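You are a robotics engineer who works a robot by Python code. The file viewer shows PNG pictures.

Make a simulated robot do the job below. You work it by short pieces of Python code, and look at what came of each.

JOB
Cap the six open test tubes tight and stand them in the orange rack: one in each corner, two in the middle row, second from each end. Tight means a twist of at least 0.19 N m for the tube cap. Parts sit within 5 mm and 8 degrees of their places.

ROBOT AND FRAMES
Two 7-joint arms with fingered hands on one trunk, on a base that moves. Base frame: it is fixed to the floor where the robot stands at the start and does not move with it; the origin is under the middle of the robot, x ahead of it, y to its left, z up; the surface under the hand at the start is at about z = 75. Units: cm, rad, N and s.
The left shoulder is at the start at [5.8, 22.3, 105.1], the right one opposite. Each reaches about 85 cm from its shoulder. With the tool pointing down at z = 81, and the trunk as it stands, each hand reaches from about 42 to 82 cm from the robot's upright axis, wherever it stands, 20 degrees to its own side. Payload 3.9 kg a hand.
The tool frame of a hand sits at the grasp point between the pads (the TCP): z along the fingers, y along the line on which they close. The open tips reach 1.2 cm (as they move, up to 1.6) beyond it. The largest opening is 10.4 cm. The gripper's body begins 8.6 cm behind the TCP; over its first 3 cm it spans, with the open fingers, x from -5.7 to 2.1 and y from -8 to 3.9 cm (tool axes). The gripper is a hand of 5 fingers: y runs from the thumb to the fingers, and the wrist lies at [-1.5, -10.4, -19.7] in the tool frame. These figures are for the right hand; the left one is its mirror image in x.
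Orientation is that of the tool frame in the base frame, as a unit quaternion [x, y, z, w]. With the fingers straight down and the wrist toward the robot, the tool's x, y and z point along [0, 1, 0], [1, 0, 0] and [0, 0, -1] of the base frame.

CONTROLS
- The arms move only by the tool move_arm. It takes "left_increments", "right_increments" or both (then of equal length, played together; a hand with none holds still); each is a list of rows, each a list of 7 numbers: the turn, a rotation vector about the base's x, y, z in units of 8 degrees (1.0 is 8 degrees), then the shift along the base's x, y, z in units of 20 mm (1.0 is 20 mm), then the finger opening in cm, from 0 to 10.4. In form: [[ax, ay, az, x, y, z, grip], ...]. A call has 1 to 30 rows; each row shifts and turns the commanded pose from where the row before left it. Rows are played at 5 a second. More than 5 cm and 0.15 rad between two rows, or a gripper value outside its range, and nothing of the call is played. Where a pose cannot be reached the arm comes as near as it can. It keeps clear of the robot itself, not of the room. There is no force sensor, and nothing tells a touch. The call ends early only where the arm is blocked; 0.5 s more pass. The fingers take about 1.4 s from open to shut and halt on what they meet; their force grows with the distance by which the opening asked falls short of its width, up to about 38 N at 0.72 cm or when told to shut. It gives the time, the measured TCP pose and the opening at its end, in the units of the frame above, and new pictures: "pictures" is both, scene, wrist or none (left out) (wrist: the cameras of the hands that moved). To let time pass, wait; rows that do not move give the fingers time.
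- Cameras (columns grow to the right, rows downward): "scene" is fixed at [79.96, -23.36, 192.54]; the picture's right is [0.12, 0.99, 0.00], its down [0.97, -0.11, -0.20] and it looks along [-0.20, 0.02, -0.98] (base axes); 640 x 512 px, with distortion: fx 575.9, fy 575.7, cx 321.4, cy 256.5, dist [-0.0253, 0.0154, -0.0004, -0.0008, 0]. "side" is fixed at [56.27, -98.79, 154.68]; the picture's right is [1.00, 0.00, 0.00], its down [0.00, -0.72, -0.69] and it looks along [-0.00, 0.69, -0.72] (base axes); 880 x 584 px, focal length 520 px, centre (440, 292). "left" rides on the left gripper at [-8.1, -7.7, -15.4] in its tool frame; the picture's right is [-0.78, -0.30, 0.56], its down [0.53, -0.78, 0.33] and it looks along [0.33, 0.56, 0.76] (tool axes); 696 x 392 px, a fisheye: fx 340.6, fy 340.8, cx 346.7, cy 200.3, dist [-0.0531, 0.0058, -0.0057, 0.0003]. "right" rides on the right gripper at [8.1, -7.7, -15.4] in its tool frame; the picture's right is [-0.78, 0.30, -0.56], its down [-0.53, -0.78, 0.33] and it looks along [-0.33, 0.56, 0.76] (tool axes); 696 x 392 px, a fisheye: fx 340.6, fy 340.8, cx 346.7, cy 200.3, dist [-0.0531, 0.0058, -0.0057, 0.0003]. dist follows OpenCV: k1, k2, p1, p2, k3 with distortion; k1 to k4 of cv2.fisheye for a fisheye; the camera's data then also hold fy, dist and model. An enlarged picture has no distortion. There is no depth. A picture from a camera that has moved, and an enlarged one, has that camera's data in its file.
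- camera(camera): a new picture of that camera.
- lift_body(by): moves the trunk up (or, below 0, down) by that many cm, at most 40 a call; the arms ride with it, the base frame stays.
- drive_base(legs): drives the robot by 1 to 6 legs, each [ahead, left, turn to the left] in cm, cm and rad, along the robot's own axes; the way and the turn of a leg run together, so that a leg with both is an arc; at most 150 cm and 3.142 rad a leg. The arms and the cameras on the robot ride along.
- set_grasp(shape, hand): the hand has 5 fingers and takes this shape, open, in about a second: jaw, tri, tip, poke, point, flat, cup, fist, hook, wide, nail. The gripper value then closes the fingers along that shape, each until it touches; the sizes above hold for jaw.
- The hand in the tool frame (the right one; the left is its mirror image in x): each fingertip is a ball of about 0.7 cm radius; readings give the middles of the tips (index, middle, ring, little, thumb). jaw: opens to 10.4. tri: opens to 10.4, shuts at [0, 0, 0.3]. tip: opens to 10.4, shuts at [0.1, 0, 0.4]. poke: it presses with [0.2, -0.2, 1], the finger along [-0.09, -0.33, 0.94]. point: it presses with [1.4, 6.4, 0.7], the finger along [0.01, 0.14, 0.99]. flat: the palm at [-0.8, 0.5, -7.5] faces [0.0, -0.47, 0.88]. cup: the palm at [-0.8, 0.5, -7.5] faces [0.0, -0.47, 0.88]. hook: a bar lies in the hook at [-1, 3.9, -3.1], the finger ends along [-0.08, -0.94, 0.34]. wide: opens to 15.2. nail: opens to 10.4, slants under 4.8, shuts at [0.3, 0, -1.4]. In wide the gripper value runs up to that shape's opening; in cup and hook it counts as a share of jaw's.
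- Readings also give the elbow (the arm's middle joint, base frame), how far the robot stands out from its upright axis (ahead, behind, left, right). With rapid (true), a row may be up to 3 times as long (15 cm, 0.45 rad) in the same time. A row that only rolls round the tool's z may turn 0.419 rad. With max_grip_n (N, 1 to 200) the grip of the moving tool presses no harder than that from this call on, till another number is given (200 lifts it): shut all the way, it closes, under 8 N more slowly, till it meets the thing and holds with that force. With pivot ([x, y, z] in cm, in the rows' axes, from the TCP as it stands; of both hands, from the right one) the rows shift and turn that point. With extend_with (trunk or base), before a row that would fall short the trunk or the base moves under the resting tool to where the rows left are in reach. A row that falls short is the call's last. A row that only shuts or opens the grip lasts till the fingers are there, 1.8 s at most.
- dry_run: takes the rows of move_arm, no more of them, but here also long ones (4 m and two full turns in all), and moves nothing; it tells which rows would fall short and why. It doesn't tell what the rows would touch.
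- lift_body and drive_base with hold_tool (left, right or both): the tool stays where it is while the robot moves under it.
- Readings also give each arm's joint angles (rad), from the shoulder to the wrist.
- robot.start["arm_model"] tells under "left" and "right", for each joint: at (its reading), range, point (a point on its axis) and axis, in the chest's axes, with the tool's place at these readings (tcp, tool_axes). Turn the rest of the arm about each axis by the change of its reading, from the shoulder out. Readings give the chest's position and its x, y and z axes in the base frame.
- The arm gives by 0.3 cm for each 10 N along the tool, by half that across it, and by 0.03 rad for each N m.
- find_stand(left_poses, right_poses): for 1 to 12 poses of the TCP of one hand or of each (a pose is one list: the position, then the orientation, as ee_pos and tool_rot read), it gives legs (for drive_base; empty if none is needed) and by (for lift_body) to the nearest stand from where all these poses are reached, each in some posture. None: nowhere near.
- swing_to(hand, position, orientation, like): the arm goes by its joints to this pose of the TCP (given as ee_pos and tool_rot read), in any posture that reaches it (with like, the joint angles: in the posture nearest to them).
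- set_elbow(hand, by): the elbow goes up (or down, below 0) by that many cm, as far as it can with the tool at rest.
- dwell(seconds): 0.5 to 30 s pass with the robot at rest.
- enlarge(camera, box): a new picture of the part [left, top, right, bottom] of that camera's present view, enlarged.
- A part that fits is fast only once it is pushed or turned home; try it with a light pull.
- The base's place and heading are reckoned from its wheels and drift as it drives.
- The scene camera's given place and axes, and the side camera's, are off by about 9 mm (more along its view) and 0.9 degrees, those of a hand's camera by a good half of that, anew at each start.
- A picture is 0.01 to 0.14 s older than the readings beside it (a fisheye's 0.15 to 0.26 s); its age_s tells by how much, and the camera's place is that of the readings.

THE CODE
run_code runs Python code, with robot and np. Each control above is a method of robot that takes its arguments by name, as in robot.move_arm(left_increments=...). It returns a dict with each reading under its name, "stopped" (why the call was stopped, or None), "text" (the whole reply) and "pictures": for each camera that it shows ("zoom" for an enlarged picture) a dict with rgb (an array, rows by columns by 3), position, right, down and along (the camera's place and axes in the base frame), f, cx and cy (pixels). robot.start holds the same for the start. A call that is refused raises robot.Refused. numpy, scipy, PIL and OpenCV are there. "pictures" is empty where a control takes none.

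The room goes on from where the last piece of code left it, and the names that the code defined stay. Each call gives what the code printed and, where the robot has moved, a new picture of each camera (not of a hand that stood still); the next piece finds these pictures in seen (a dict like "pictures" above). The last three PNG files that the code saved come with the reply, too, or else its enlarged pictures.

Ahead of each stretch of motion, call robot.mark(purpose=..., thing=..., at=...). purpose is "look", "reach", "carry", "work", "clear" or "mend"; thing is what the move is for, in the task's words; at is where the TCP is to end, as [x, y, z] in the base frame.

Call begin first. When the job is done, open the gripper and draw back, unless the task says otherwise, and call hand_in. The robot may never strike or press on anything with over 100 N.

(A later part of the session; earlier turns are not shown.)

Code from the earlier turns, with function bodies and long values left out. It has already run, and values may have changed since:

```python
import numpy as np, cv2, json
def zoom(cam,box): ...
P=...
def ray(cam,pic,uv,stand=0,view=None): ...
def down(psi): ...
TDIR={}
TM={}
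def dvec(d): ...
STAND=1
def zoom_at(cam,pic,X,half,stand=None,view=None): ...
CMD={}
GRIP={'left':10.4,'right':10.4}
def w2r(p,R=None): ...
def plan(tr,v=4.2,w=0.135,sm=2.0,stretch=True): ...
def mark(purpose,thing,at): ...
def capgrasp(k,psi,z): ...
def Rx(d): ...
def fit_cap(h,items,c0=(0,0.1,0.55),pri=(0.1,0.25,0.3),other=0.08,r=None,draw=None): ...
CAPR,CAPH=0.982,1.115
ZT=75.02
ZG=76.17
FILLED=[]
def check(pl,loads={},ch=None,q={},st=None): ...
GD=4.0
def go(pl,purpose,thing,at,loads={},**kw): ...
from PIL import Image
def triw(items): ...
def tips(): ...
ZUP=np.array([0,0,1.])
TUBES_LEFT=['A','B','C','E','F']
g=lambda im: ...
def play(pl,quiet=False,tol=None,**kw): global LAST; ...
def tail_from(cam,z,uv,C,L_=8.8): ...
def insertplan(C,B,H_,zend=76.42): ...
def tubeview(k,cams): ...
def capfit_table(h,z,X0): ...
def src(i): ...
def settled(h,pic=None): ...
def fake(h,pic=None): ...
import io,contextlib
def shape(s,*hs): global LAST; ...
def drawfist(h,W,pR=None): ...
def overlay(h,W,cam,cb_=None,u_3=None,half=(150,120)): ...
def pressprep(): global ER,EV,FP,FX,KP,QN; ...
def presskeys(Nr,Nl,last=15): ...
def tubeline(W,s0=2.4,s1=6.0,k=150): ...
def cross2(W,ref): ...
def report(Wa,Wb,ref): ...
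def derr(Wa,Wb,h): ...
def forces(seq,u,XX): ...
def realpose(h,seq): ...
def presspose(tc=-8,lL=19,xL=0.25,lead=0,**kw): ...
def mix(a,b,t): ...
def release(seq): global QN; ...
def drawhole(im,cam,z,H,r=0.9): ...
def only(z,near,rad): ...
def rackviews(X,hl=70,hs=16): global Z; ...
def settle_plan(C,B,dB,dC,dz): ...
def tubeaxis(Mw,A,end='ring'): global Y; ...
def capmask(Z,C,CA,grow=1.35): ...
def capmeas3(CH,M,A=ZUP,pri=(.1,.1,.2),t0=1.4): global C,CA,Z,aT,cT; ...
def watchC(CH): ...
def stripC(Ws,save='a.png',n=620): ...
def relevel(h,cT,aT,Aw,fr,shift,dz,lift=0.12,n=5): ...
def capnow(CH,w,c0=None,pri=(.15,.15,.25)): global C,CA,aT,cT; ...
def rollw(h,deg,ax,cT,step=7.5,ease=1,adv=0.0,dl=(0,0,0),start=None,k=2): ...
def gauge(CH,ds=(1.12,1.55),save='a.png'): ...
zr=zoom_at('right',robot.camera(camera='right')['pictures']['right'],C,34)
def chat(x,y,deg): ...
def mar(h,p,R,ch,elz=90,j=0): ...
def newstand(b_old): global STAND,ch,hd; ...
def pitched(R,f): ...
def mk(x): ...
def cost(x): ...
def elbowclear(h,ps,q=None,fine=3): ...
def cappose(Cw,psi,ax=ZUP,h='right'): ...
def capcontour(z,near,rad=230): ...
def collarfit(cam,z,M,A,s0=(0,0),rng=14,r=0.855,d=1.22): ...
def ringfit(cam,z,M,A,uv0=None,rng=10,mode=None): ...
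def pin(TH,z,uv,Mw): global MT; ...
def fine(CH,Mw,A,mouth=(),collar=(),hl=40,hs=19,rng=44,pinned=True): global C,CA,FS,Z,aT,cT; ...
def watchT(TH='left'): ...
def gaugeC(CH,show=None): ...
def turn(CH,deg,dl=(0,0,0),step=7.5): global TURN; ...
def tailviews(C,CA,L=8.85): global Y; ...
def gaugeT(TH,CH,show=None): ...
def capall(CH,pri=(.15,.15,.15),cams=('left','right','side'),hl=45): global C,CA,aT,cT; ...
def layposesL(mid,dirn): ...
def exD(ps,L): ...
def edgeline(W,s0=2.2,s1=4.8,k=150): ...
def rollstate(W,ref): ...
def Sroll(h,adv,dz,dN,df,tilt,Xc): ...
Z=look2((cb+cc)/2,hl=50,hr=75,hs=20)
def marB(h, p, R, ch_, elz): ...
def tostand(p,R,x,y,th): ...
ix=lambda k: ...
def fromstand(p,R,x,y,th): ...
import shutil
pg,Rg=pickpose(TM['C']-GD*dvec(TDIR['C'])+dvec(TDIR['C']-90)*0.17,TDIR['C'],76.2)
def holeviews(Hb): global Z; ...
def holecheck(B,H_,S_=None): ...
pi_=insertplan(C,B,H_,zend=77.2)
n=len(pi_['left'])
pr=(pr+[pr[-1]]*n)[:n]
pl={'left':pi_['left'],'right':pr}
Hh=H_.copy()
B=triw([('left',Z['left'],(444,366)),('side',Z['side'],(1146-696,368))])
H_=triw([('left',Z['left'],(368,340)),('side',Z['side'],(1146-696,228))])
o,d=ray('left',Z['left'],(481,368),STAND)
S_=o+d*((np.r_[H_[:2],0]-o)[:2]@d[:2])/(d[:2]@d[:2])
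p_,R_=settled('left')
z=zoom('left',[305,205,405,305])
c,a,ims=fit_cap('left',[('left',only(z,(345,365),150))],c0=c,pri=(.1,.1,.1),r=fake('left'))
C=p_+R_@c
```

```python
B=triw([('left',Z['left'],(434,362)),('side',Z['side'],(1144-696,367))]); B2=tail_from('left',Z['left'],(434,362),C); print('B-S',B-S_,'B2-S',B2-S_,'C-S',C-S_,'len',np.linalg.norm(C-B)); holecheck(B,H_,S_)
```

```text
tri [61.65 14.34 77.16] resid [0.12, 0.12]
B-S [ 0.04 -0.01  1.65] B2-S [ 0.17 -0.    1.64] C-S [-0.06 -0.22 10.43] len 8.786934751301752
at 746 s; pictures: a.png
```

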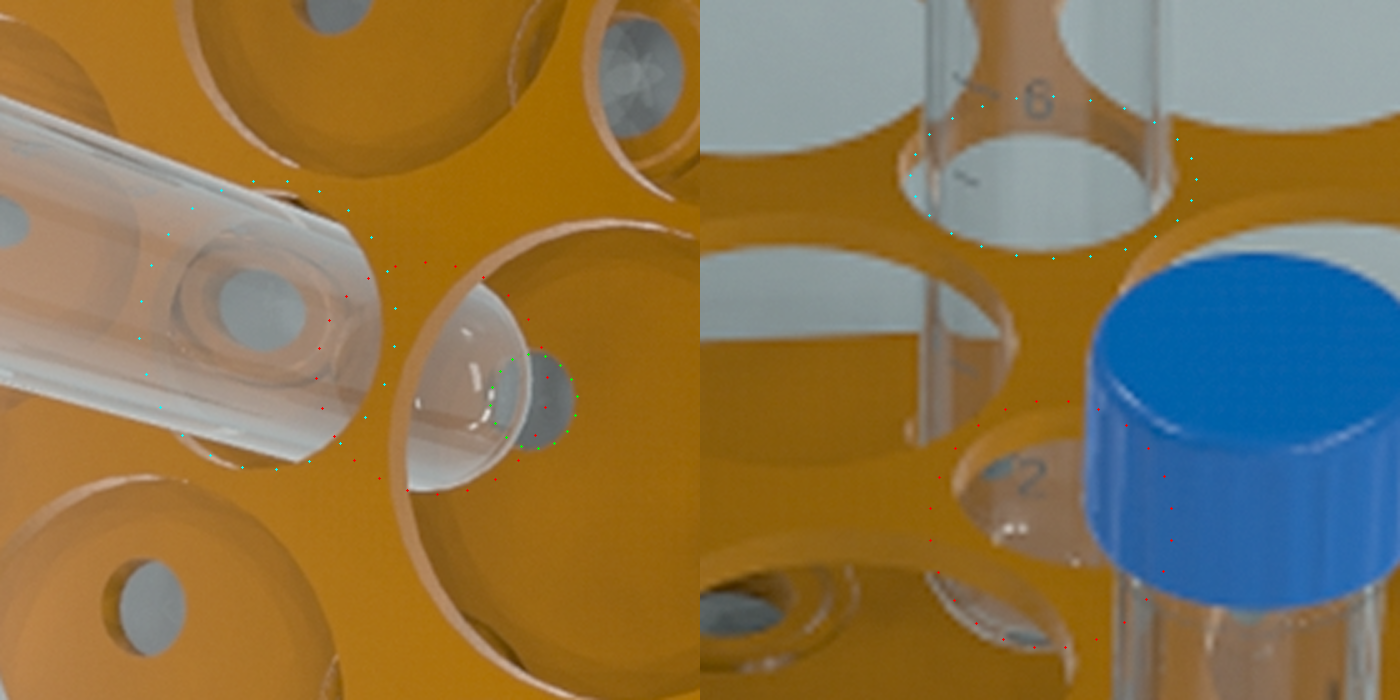

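```python
pl=settle_plan(C,B,np.array([-0.08,-0.02,0]),np.array([0.02,0.15,0]),0.85); go(pl,'carry','test tube',pl['left'][-1][0]); tips()
rackviews(Hh)
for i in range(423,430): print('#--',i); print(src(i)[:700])
```

```text
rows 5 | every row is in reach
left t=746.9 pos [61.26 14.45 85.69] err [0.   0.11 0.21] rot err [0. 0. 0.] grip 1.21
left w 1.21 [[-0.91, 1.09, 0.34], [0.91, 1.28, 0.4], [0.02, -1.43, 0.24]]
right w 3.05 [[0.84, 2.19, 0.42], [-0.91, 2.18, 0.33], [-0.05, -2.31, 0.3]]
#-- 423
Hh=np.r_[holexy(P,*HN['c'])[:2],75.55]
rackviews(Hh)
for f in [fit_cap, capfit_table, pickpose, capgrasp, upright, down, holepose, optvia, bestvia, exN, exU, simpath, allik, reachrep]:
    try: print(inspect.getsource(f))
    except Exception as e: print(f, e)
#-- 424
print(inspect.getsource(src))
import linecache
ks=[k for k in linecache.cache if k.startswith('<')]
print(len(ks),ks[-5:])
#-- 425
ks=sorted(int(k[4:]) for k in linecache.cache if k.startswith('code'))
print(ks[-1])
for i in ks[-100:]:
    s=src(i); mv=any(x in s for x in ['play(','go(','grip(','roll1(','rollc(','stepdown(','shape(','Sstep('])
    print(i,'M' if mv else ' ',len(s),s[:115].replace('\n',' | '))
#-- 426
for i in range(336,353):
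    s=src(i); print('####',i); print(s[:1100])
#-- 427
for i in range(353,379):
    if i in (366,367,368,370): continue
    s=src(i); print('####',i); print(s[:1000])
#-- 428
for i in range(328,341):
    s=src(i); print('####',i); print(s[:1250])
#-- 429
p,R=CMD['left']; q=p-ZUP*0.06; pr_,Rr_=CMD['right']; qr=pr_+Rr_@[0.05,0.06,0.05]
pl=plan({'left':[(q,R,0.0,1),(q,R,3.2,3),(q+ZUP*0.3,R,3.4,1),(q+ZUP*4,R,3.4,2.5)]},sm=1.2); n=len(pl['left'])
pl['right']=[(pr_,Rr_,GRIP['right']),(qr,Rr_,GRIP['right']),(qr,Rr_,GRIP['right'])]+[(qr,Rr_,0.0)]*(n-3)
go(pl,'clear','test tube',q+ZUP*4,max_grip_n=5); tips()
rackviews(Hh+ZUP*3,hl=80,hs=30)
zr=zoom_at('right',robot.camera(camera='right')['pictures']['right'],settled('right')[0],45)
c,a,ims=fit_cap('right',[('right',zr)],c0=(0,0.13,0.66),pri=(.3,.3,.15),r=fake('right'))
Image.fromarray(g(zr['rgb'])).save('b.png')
at 747 s; pictures: scene, left, side, a.png
```

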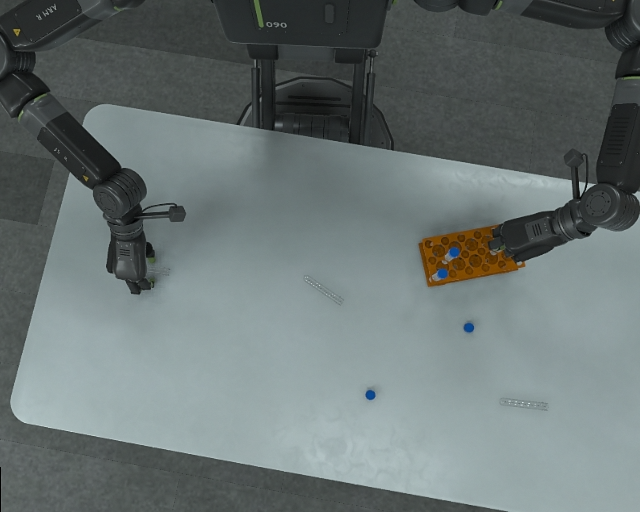

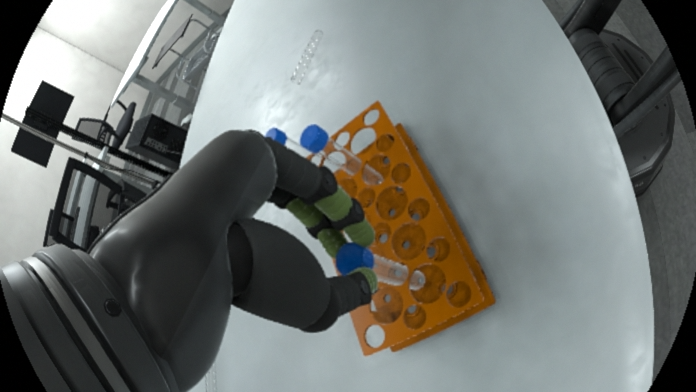

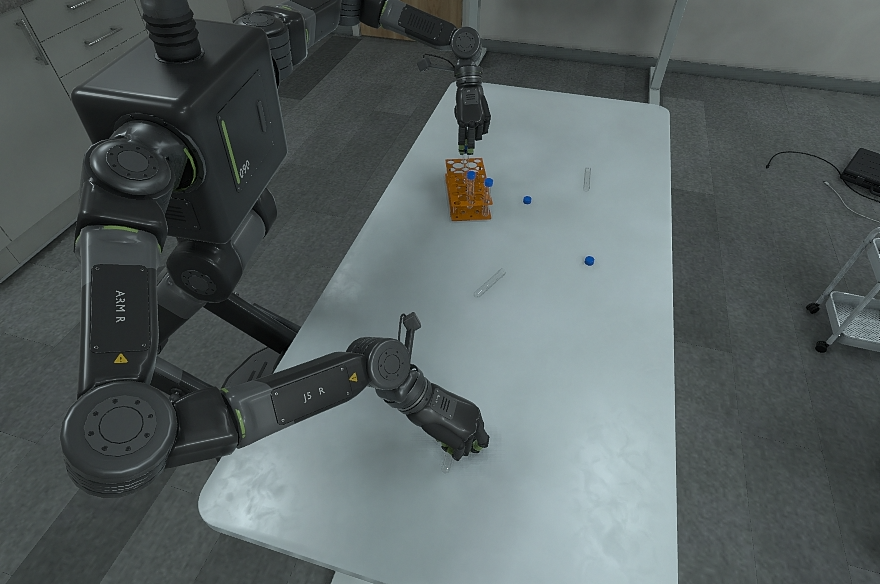

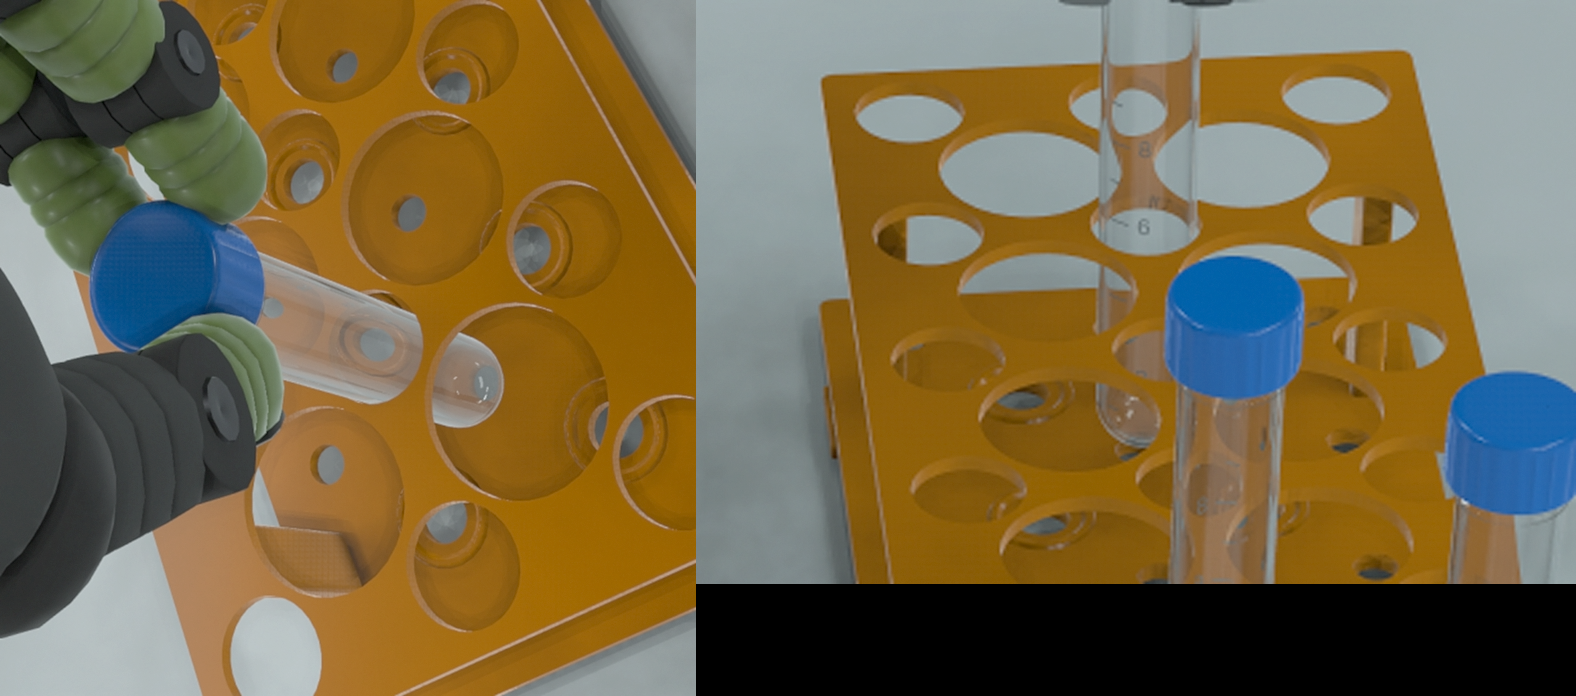

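```python
B=triw([('left',Z['left'],(457,381)),('side',Z['side'],(1144-696,398))]); S_=triw([('left',Z['left'],(487,384)),('side',Z['side'],(1135-696,452))]); H_=triw([('left',Z['left'],(369,347)),('side',Z['side'],(1146-696,228))]); print('B-S',B-S_,'B-H',B-H_,'S-H',S_-H_); holecheck(B,H_,S_)
```

```text
tri [61.66 14.4  76.52] resid [0.11, 0.11]
tri [61.54 14.38 75.5 ] resid [0.1, 0.1]
tri [61.59 14.3  79.78] resid [0.11, 0.11]
B-S [0.12 0.03 1.02] B-H [ 0.07  0.1  -3.26] S-H [-0.04  0.07 -4.27]
at 747 s; pictures: a.png
```

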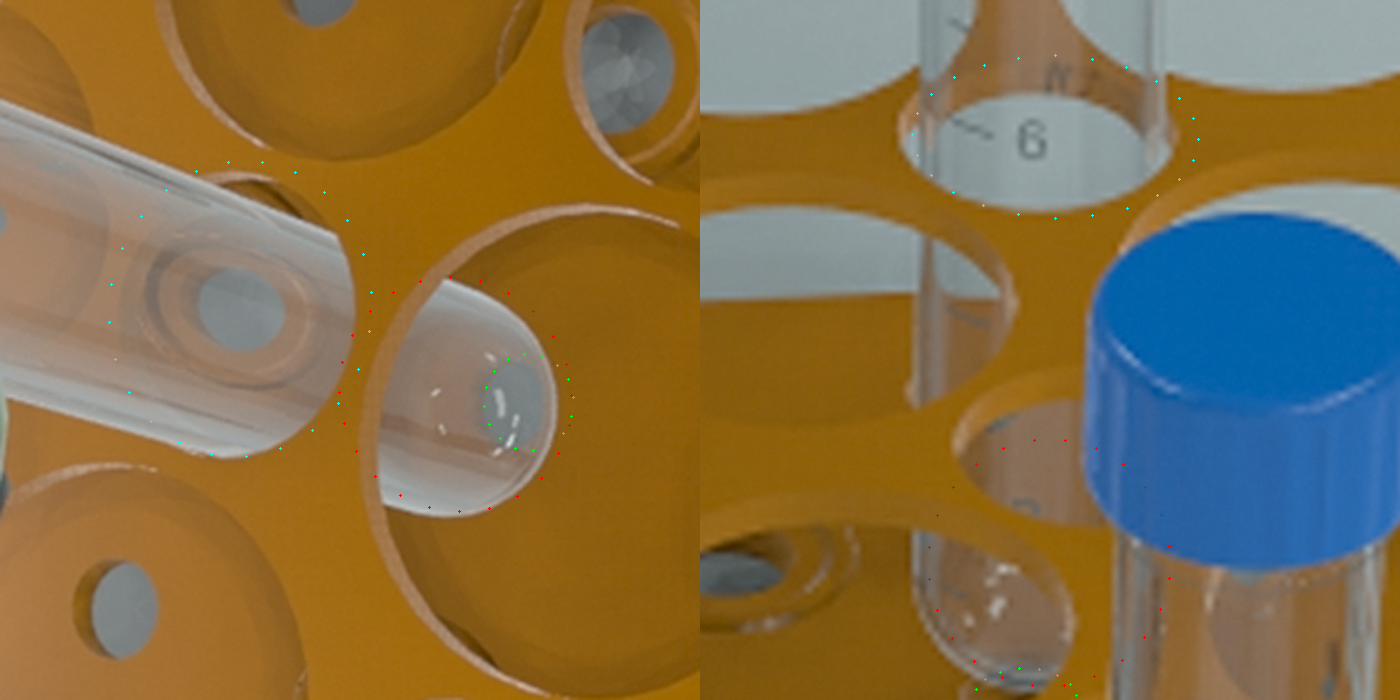

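```python
p,R=CMD['left']; q=p+[-0.08,-0.05,-0.25]; pr_,Rr_=CMD['right']; qr=pr_+Rr_@[0.0,-0.06,0.02]
pl=plan({'left':[(q,R,0.0,1.5),(q,R,0.0,1),(q,R,3.2,3),(q+ZUP*0.3,R,3.4,1),(q+ZUP*4,R,3.4,2.5)]},sm=1.2); n=len(pl['left'])
pl['right']=[(pr_,Rr_,GRIP['right']),(qr,Rr_,GRIP['right']),(qr,Rr_,GRIP['right'])]+[(qr,Rr_,GRIP['right'])]*(n-3)
go(pl,'clear','test tube',q+ZUP*4); tips()
FILLED.append(ix('d')); TUBES_LEFT[:]=['B','F','C']; print(FILLED)
rackviews(Hh+ZUP*1.5,hl=80,hs=26)
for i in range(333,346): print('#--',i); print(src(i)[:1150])
```

```text
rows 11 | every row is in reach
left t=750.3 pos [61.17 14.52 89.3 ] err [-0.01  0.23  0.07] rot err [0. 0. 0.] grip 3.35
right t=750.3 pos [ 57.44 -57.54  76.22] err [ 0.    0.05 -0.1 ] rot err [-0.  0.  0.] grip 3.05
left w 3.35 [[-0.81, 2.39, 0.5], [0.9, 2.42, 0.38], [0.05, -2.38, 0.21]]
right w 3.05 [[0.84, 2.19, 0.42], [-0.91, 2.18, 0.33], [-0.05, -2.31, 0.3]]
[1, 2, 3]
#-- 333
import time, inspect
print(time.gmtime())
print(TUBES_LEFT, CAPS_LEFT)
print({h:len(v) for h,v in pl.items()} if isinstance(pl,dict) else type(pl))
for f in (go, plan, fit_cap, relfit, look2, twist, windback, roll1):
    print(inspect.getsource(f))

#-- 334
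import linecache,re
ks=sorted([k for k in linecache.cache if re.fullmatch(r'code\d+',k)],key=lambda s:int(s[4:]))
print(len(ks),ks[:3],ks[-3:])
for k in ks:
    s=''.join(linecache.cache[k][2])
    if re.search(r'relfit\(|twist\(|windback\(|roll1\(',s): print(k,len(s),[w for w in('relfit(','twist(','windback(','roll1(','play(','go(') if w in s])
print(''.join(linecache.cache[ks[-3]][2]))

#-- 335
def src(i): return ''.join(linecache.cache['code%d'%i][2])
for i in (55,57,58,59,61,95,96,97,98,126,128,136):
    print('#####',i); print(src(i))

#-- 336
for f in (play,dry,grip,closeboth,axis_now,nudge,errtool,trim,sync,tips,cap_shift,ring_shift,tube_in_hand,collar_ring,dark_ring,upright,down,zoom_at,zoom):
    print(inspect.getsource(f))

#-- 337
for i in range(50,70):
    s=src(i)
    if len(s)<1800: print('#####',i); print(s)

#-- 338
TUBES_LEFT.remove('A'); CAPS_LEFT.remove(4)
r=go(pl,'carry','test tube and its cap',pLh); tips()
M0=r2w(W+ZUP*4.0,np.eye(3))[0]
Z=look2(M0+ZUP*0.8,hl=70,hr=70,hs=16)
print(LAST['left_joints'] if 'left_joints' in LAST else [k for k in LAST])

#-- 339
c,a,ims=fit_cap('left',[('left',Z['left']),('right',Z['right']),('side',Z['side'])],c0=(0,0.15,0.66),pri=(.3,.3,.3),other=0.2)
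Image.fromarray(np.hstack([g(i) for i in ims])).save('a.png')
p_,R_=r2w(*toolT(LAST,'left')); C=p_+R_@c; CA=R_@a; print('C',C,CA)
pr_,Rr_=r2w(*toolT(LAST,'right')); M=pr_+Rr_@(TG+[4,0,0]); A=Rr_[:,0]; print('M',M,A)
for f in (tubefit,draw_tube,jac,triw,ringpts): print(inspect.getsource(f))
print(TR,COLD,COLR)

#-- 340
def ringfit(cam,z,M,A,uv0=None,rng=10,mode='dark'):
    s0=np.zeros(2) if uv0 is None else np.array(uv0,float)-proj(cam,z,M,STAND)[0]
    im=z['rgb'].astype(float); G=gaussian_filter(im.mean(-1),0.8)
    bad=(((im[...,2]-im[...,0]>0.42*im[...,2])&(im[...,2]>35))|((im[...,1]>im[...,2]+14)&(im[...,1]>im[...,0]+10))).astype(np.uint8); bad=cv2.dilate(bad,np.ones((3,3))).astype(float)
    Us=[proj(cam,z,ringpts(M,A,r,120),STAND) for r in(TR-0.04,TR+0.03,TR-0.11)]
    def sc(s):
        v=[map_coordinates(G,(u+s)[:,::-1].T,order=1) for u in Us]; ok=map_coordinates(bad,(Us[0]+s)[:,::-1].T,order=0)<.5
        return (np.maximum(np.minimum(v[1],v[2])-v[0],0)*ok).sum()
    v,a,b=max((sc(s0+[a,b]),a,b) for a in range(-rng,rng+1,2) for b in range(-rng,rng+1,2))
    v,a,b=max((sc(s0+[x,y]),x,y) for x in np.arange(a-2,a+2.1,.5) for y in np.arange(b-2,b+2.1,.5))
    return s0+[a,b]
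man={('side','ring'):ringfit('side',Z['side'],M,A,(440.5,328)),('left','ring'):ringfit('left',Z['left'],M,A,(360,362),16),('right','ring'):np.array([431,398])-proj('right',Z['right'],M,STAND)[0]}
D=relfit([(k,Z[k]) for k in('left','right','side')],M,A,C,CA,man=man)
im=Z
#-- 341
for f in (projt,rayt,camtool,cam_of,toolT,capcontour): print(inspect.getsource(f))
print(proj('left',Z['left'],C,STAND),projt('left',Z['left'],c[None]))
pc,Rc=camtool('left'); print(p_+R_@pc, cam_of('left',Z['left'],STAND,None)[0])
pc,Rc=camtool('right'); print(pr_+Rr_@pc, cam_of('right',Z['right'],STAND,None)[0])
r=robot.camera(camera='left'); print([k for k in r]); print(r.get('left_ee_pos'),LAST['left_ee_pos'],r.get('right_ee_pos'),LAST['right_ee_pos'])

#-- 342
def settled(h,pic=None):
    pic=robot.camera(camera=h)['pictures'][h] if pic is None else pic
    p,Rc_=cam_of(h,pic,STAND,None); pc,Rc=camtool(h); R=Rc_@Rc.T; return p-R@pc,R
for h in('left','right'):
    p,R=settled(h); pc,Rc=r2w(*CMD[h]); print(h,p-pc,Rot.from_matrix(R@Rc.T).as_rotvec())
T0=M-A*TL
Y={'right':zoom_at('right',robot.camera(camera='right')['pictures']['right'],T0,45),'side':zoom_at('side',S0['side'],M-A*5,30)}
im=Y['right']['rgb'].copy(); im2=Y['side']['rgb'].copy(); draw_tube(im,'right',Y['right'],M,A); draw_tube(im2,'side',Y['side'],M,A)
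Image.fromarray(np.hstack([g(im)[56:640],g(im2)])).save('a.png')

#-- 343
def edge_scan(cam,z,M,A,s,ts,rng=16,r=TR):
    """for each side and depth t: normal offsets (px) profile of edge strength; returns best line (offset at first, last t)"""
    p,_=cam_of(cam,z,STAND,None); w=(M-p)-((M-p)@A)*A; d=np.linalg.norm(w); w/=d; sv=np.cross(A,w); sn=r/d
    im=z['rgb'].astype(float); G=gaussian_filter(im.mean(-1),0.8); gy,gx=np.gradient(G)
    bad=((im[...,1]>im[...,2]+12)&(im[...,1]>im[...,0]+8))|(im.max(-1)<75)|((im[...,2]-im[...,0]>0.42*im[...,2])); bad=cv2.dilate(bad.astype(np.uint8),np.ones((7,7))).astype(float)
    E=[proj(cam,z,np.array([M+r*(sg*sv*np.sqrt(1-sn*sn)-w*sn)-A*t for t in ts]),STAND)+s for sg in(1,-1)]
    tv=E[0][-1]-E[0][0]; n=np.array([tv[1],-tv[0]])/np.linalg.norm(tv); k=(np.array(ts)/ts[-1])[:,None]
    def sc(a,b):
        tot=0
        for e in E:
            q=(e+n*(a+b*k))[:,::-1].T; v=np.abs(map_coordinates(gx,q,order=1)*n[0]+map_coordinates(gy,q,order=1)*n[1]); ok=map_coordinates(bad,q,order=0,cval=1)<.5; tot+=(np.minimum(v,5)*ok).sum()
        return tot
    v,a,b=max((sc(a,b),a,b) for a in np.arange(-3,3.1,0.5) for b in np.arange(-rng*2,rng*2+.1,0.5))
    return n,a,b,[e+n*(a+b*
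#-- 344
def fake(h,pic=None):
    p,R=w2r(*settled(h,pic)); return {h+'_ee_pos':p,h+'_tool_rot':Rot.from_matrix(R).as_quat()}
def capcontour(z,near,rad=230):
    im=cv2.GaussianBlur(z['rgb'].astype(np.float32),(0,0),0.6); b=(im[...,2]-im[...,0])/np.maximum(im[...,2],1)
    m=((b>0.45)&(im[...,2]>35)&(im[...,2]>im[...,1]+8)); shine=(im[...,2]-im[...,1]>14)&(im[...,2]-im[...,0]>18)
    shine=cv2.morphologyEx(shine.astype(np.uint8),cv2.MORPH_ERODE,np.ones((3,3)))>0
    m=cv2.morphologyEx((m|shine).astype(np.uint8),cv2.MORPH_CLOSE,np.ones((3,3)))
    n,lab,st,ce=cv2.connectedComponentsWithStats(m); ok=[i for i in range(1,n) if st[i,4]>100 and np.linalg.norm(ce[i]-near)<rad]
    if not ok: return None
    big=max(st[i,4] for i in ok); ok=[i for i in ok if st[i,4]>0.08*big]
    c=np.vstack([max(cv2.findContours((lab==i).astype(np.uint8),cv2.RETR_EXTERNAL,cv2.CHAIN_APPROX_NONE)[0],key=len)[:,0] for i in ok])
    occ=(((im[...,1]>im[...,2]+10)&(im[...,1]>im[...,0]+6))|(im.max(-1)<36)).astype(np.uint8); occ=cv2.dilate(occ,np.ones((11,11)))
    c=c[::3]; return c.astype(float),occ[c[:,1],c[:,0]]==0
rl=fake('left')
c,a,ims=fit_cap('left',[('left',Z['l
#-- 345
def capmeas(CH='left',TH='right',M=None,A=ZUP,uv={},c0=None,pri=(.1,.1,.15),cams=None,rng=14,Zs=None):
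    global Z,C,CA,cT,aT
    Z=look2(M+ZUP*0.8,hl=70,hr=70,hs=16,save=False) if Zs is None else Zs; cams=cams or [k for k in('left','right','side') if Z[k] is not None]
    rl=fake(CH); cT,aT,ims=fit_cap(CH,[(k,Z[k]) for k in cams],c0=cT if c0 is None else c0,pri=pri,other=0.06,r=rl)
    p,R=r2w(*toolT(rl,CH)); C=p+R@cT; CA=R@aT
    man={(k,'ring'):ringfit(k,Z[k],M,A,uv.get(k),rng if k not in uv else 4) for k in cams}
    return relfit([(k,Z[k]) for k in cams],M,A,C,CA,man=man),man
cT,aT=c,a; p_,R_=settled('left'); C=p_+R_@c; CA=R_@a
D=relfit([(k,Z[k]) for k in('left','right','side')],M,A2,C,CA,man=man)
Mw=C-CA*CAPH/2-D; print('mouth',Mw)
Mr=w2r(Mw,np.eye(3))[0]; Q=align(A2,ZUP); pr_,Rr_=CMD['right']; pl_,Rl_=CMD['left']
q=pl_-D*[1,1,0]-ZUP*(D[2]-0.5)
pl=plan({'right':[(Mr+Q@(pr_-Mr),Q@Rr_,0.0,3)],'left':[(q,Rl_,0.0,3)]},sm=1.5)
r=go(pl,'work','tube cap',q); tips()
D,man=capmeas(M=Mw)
at 750 s; pictures: scene, left, side, a.png
```

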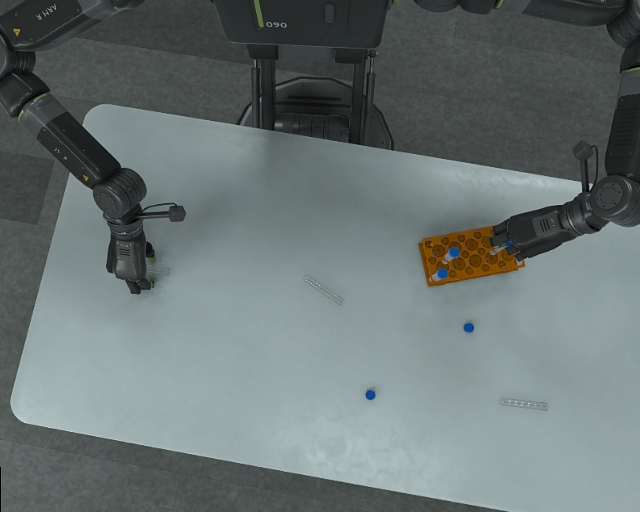

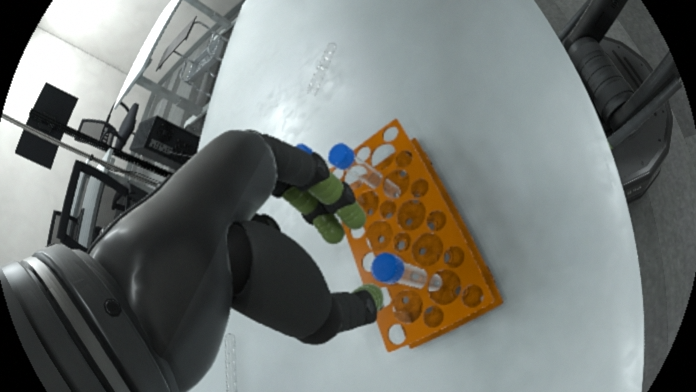

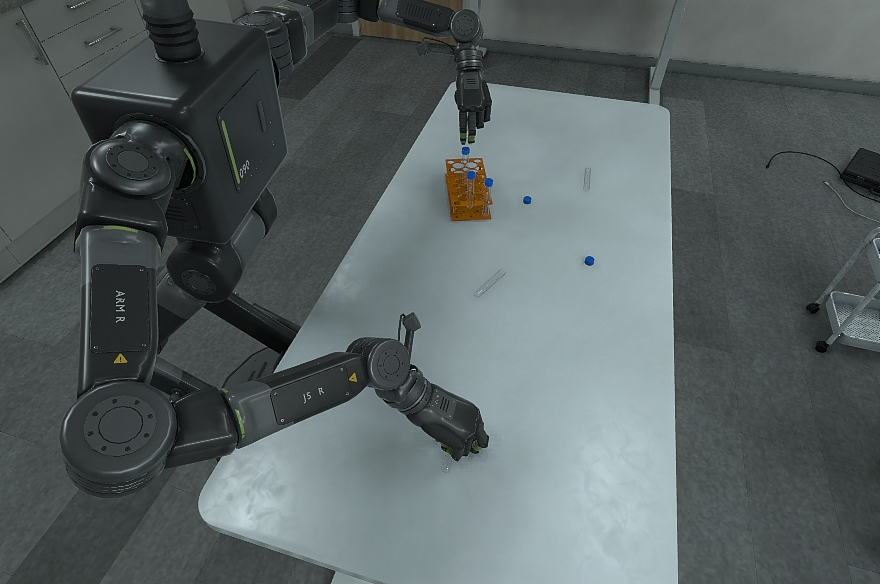

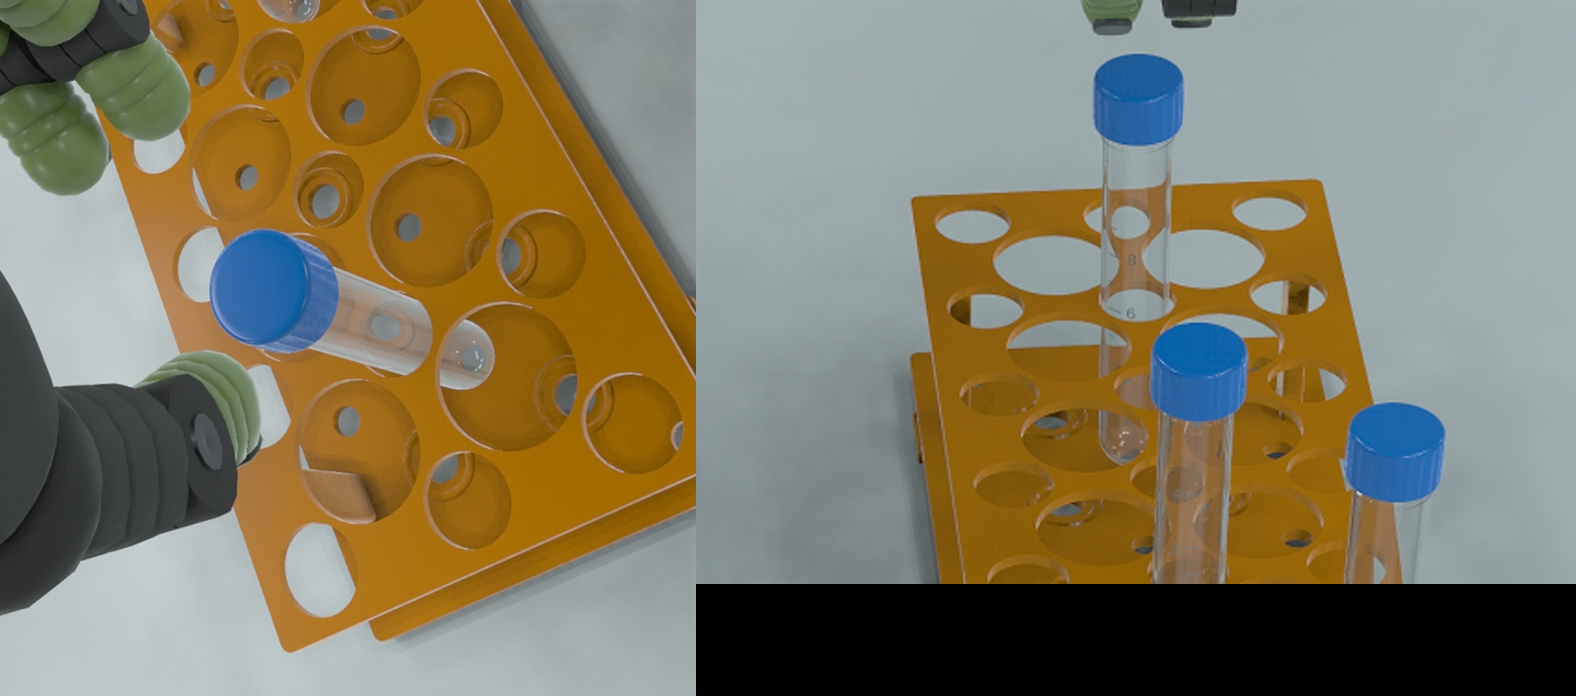

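```python
p,R=CMD['left']; PLS={}
for psi in(-75,-60,-45,-30):
    pc,Rc=capgrasp(6,psi,ZG); pc=w2r(pc)
    wl=[(np.r_[p[:2]*0.55+pc[:2]*0.45,89.5],down((psi-85)/2),3.5),(pc+ZUP*7.5+(p-pc)*[0.05,0.05,0],Rc,3.4),(pc+ZUP*2.6,Rc,3.4,2)]; pl=plan({'left':wl}); PLS[psi]=pl
    s=io.StringIO()
    with contextlib.redirect_stdout(s): Bs=check(plan({'left':wl+[(pc,Rc,3.0,2)]}))
    print(psi,s.getvalue().split('\n')[0])
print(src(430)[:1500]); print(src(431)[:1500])
```

```text
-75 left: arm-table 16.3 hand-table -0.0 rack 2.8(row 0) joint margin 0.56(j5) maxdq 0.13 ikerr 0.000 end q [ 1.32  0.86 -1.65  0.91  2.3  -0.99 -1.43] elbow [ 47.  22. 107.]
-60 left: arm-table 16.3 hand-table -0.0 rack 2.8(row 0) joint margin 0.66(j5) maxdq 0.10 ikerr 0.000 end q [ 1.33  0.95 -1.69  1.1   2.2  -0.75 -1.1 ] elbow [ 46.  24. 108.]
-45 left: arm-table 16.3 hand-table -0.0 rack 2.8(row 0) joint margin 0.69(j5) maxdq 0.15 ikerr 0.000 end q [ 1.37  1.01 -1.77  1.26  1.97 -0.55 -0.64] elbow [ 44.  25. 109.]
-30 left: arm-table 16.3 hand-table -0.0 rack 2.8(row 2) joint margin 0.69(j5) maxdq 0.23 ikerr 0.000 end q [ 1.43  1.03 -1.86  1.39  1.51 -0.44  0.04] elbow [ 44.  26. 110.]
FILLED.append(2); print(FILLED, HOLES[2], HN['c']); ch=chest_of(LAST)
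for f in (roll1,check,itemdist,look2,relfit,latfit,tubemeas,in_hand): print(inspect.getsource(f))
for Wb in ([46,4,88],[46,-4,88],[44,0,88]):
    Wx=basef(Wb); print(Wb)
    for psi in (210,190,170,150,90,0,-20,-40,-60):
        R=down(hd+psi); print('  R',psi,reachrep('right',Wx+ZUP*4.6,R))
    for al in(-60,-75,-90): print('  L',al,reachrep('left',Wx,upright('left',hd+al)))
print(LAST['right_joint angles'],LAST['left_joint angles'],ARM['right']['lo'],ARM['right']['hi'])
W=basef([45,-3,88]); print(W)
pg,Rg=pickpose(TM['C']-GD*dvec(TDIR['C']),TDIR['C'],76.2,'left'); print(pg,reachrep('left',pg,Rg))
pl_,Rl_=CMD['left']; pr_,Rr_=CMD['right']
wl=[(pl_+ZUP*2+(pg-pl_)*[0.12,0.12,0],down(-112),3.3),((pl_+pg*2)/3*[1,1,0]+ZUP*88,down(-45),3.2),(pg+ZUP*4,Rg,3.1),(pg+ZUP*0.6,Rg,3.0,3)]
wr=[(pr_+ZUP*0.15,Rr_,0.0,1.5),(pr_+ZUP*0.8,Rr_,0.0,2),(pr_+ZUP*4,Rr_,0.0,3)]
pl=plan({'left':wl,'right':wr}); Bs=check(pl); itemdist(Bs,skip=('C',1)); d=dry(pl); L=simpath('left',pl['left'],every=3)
at 750 s; pictures: none, as the robot has not moved
```

```python
pc,Rc=capgrasp(6,-60,ZG); pc=w2r(pc); pl=PLS[-60]; n=len(pl['left']); pl['right']=[(*CMD['right'],GRIP['right'])]*(n-1)+[(*CMD['right'],0.0)]
go(pl,'reach','tube cap',pc,max_grip_n=8); tips()
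p_,R_=settled('left'); Xc=np.r_[P['cap6'],ZT+CAPH/2]; zl=zoom_at('left',robot.camera(camera='left')['pictures']['left'],Xc,45)
o=capfit_table('left',zl,Xc); Xc1=o[0]; c,a,ims=fit_cap('left',[('left',zl)],c0=R_.T@(Xc1-p_),pri=(.3,.3,.15),r=fake('left')); print(R_.T@(Xc1-p_),R_.T@(Xc-p_),p_)
zr=zoom_at('right',robot.camera(camera='right')['pictures']['right'],settled('right')[0]+dvec(TDIR['C'])*1.5,60); Image.fromarray(np.hstack([g(ims[0]),g(zr['rgb'])])).save('a.png')
```

```text
rows 9 | every row is in reach
left t=752.5 pos [76.43  7.08 78.79] err [-0.02 -0.06  0.02] rot err [ 0. -0. -0.] grip 3.46
right t=752.5 pos [ 57.47 -57.56  76.2 ] err [ 0.03  0.03 -0.12] rot err [-0.  0.  0.] grip 1.69
left w 3.46 [[-0.81, 2.39, 0.5], [0.9, 2.42, 0.38], [0.04, -2.47, 0.23]]
right w 1.69 [[0.9, 1.57, 0.41], [-0.9, 1.49, 0.39], [-0.06, -1.69, 0.32]]
cap at [76.87  6.88 75.58] shift [ 0.18 -0.07] cost 16.5
cap centre [-0.07  0.29  3.32] +- [0.01 0.01 0.03] tilt deg (x,y) [-0.7 -0.7] +- [0.9 0.9] shifts [-0. -0.] cost 14.7
[-0.04  0.32  3.38] [-0.16  0.17  3.38] [76.73  7.17 78.96]
Traceback (most recent call last):
  File "code551", line 5, in <module>
    zr=zoom_at('right',robot.camera(camera='right')['pictures']['right'],settled('right')[0]+dvec(TDIR['C'])*1.5,60); Image.fromarray(np.hstack([g(ims[0]),g(zr['rgb'])])).save('a.png')
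                                                                                                                                      ~~~~~~~~~^^^^^^^^^^^^^^^^^^^^^^^^^^
ValueError: all the input array dimensions except for the concatenation axis must match exactly, but along dimension 0, the array at index 0 has size 400 and the array at index 1 has size 696
at 753 s; pictures: scene, right, left, side, 2518_zoom.png, 2522_zoom.png
```

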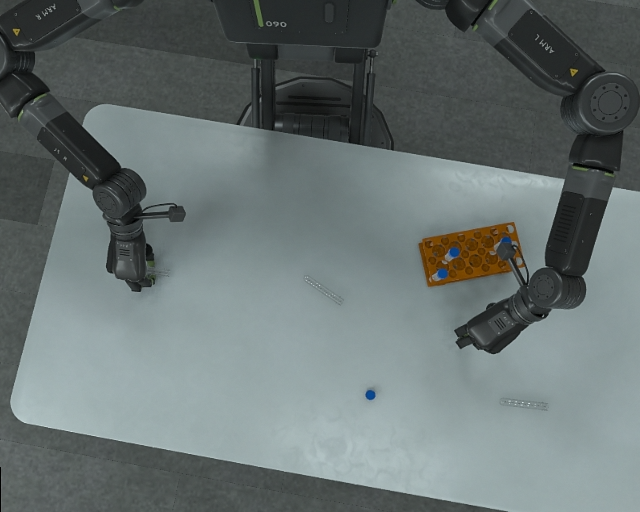

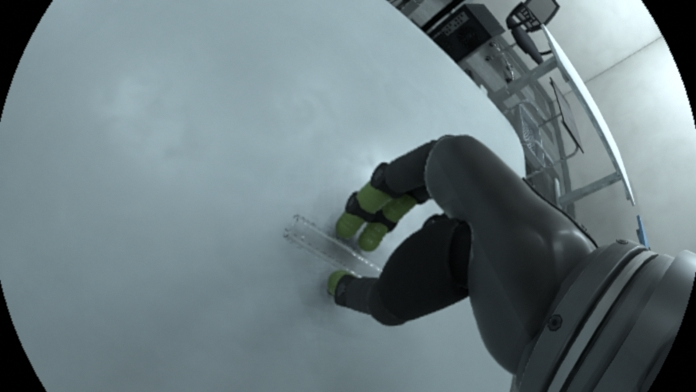

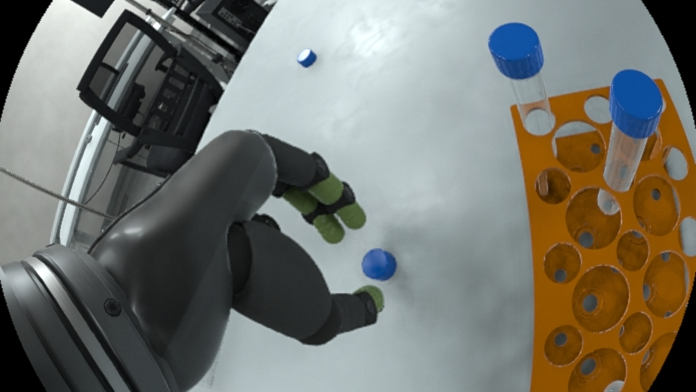

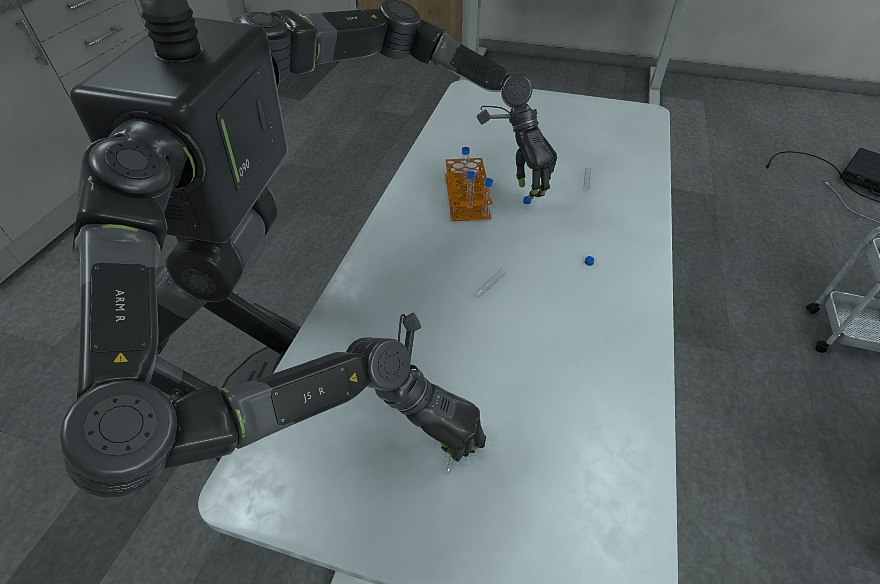

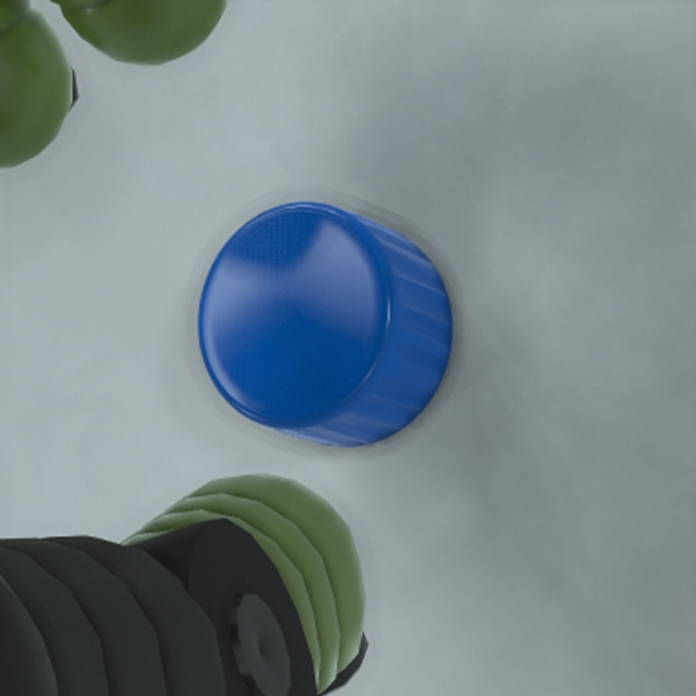

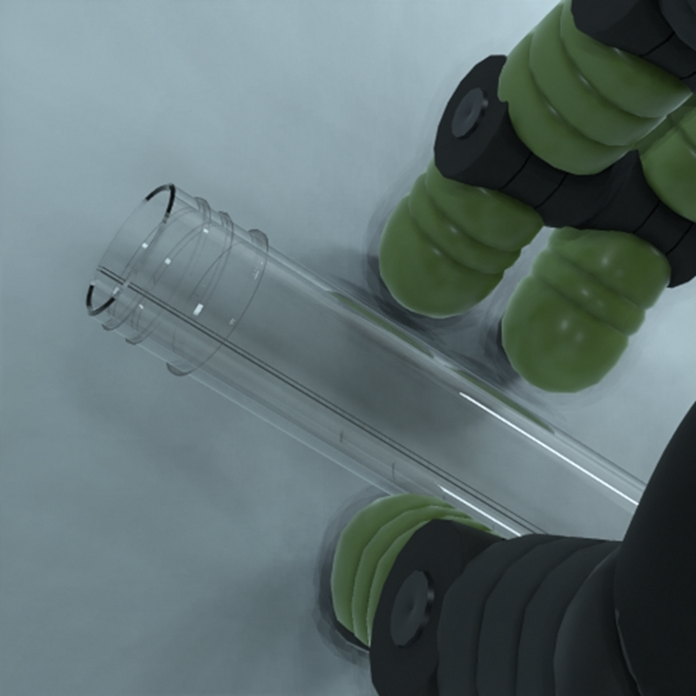

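```python
cm=(c+R_.T@(Xc1-p_))/2; p,R=CMD['left']; R2=R@Rx(-1.5); q=p+R@cm-R2@[0,0.12,0.66]; print(q)
pl=plan({'left':[(q+ZUP*0.6,R2,3.0,2),(q,R2,2.9,2)]},sm=1.2); n=len(pl['left']); pr_,Rr_=CMD['right']; pl['right']=[(pr_,Rr_,0.0)]+[(pr_+ZUP*0.08,Rr_,0.0)]*(n-1)
mark('reach','tube cap',q); play(pl,max_grip_n=8); tips()
z=zoom('left',[305,205,405,305]); c,a,ims=fit_cap('left',[('left',z)],c0=(0,0.12,0.66),pri=(.3,.3,.15),r=fake('left')); print(settled('left')[0],settled('right')[0])
zr=zoom_at('right',robot.camera(camera='right')['pictures']['right'],settled('right')[0]+dvec(TDIR['C'])*1.5,60); Image.fromarray(np.hstack([g(z['rgb']),g(zr['rgb'])])).save('a.png')
```

```text
[76.49  6.97 76.08]
left t=754.2 pos [76.62  6.96 76.2 ] err [ 0.13 -0.01  0.12] rot err [ 0. -0. -0.] grip 3.13
right t=754.2 pos [ 57.47 -57.55  76.24] err [ 0.03  0.04 -0.16] rot err [-0.  0.  0.] grip 1.13
left w 3.13 [[-0.78, 2.19, 0.4], [0.93, 2.24, 0.38], [-0.05, -2.26, 0.29]]
right w 1.13 [[0.74, 1.26, 0.46], [-0.85, 1.18, 0.38], [-0.05, -1.35, 0.29]]
cap centre [-0.04  0.08  0.69] +- [0.01 0.01 0.02] tilt deg (x,y) [-0.7  0.3] +- [0.7 0.6] shifts [-0. -0.] cost 15.5
[76.84  6.93 76.39] [ 57.87 -57.64  76.33]
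at 754 s; pictures: scene, right, left, side, a.png
```

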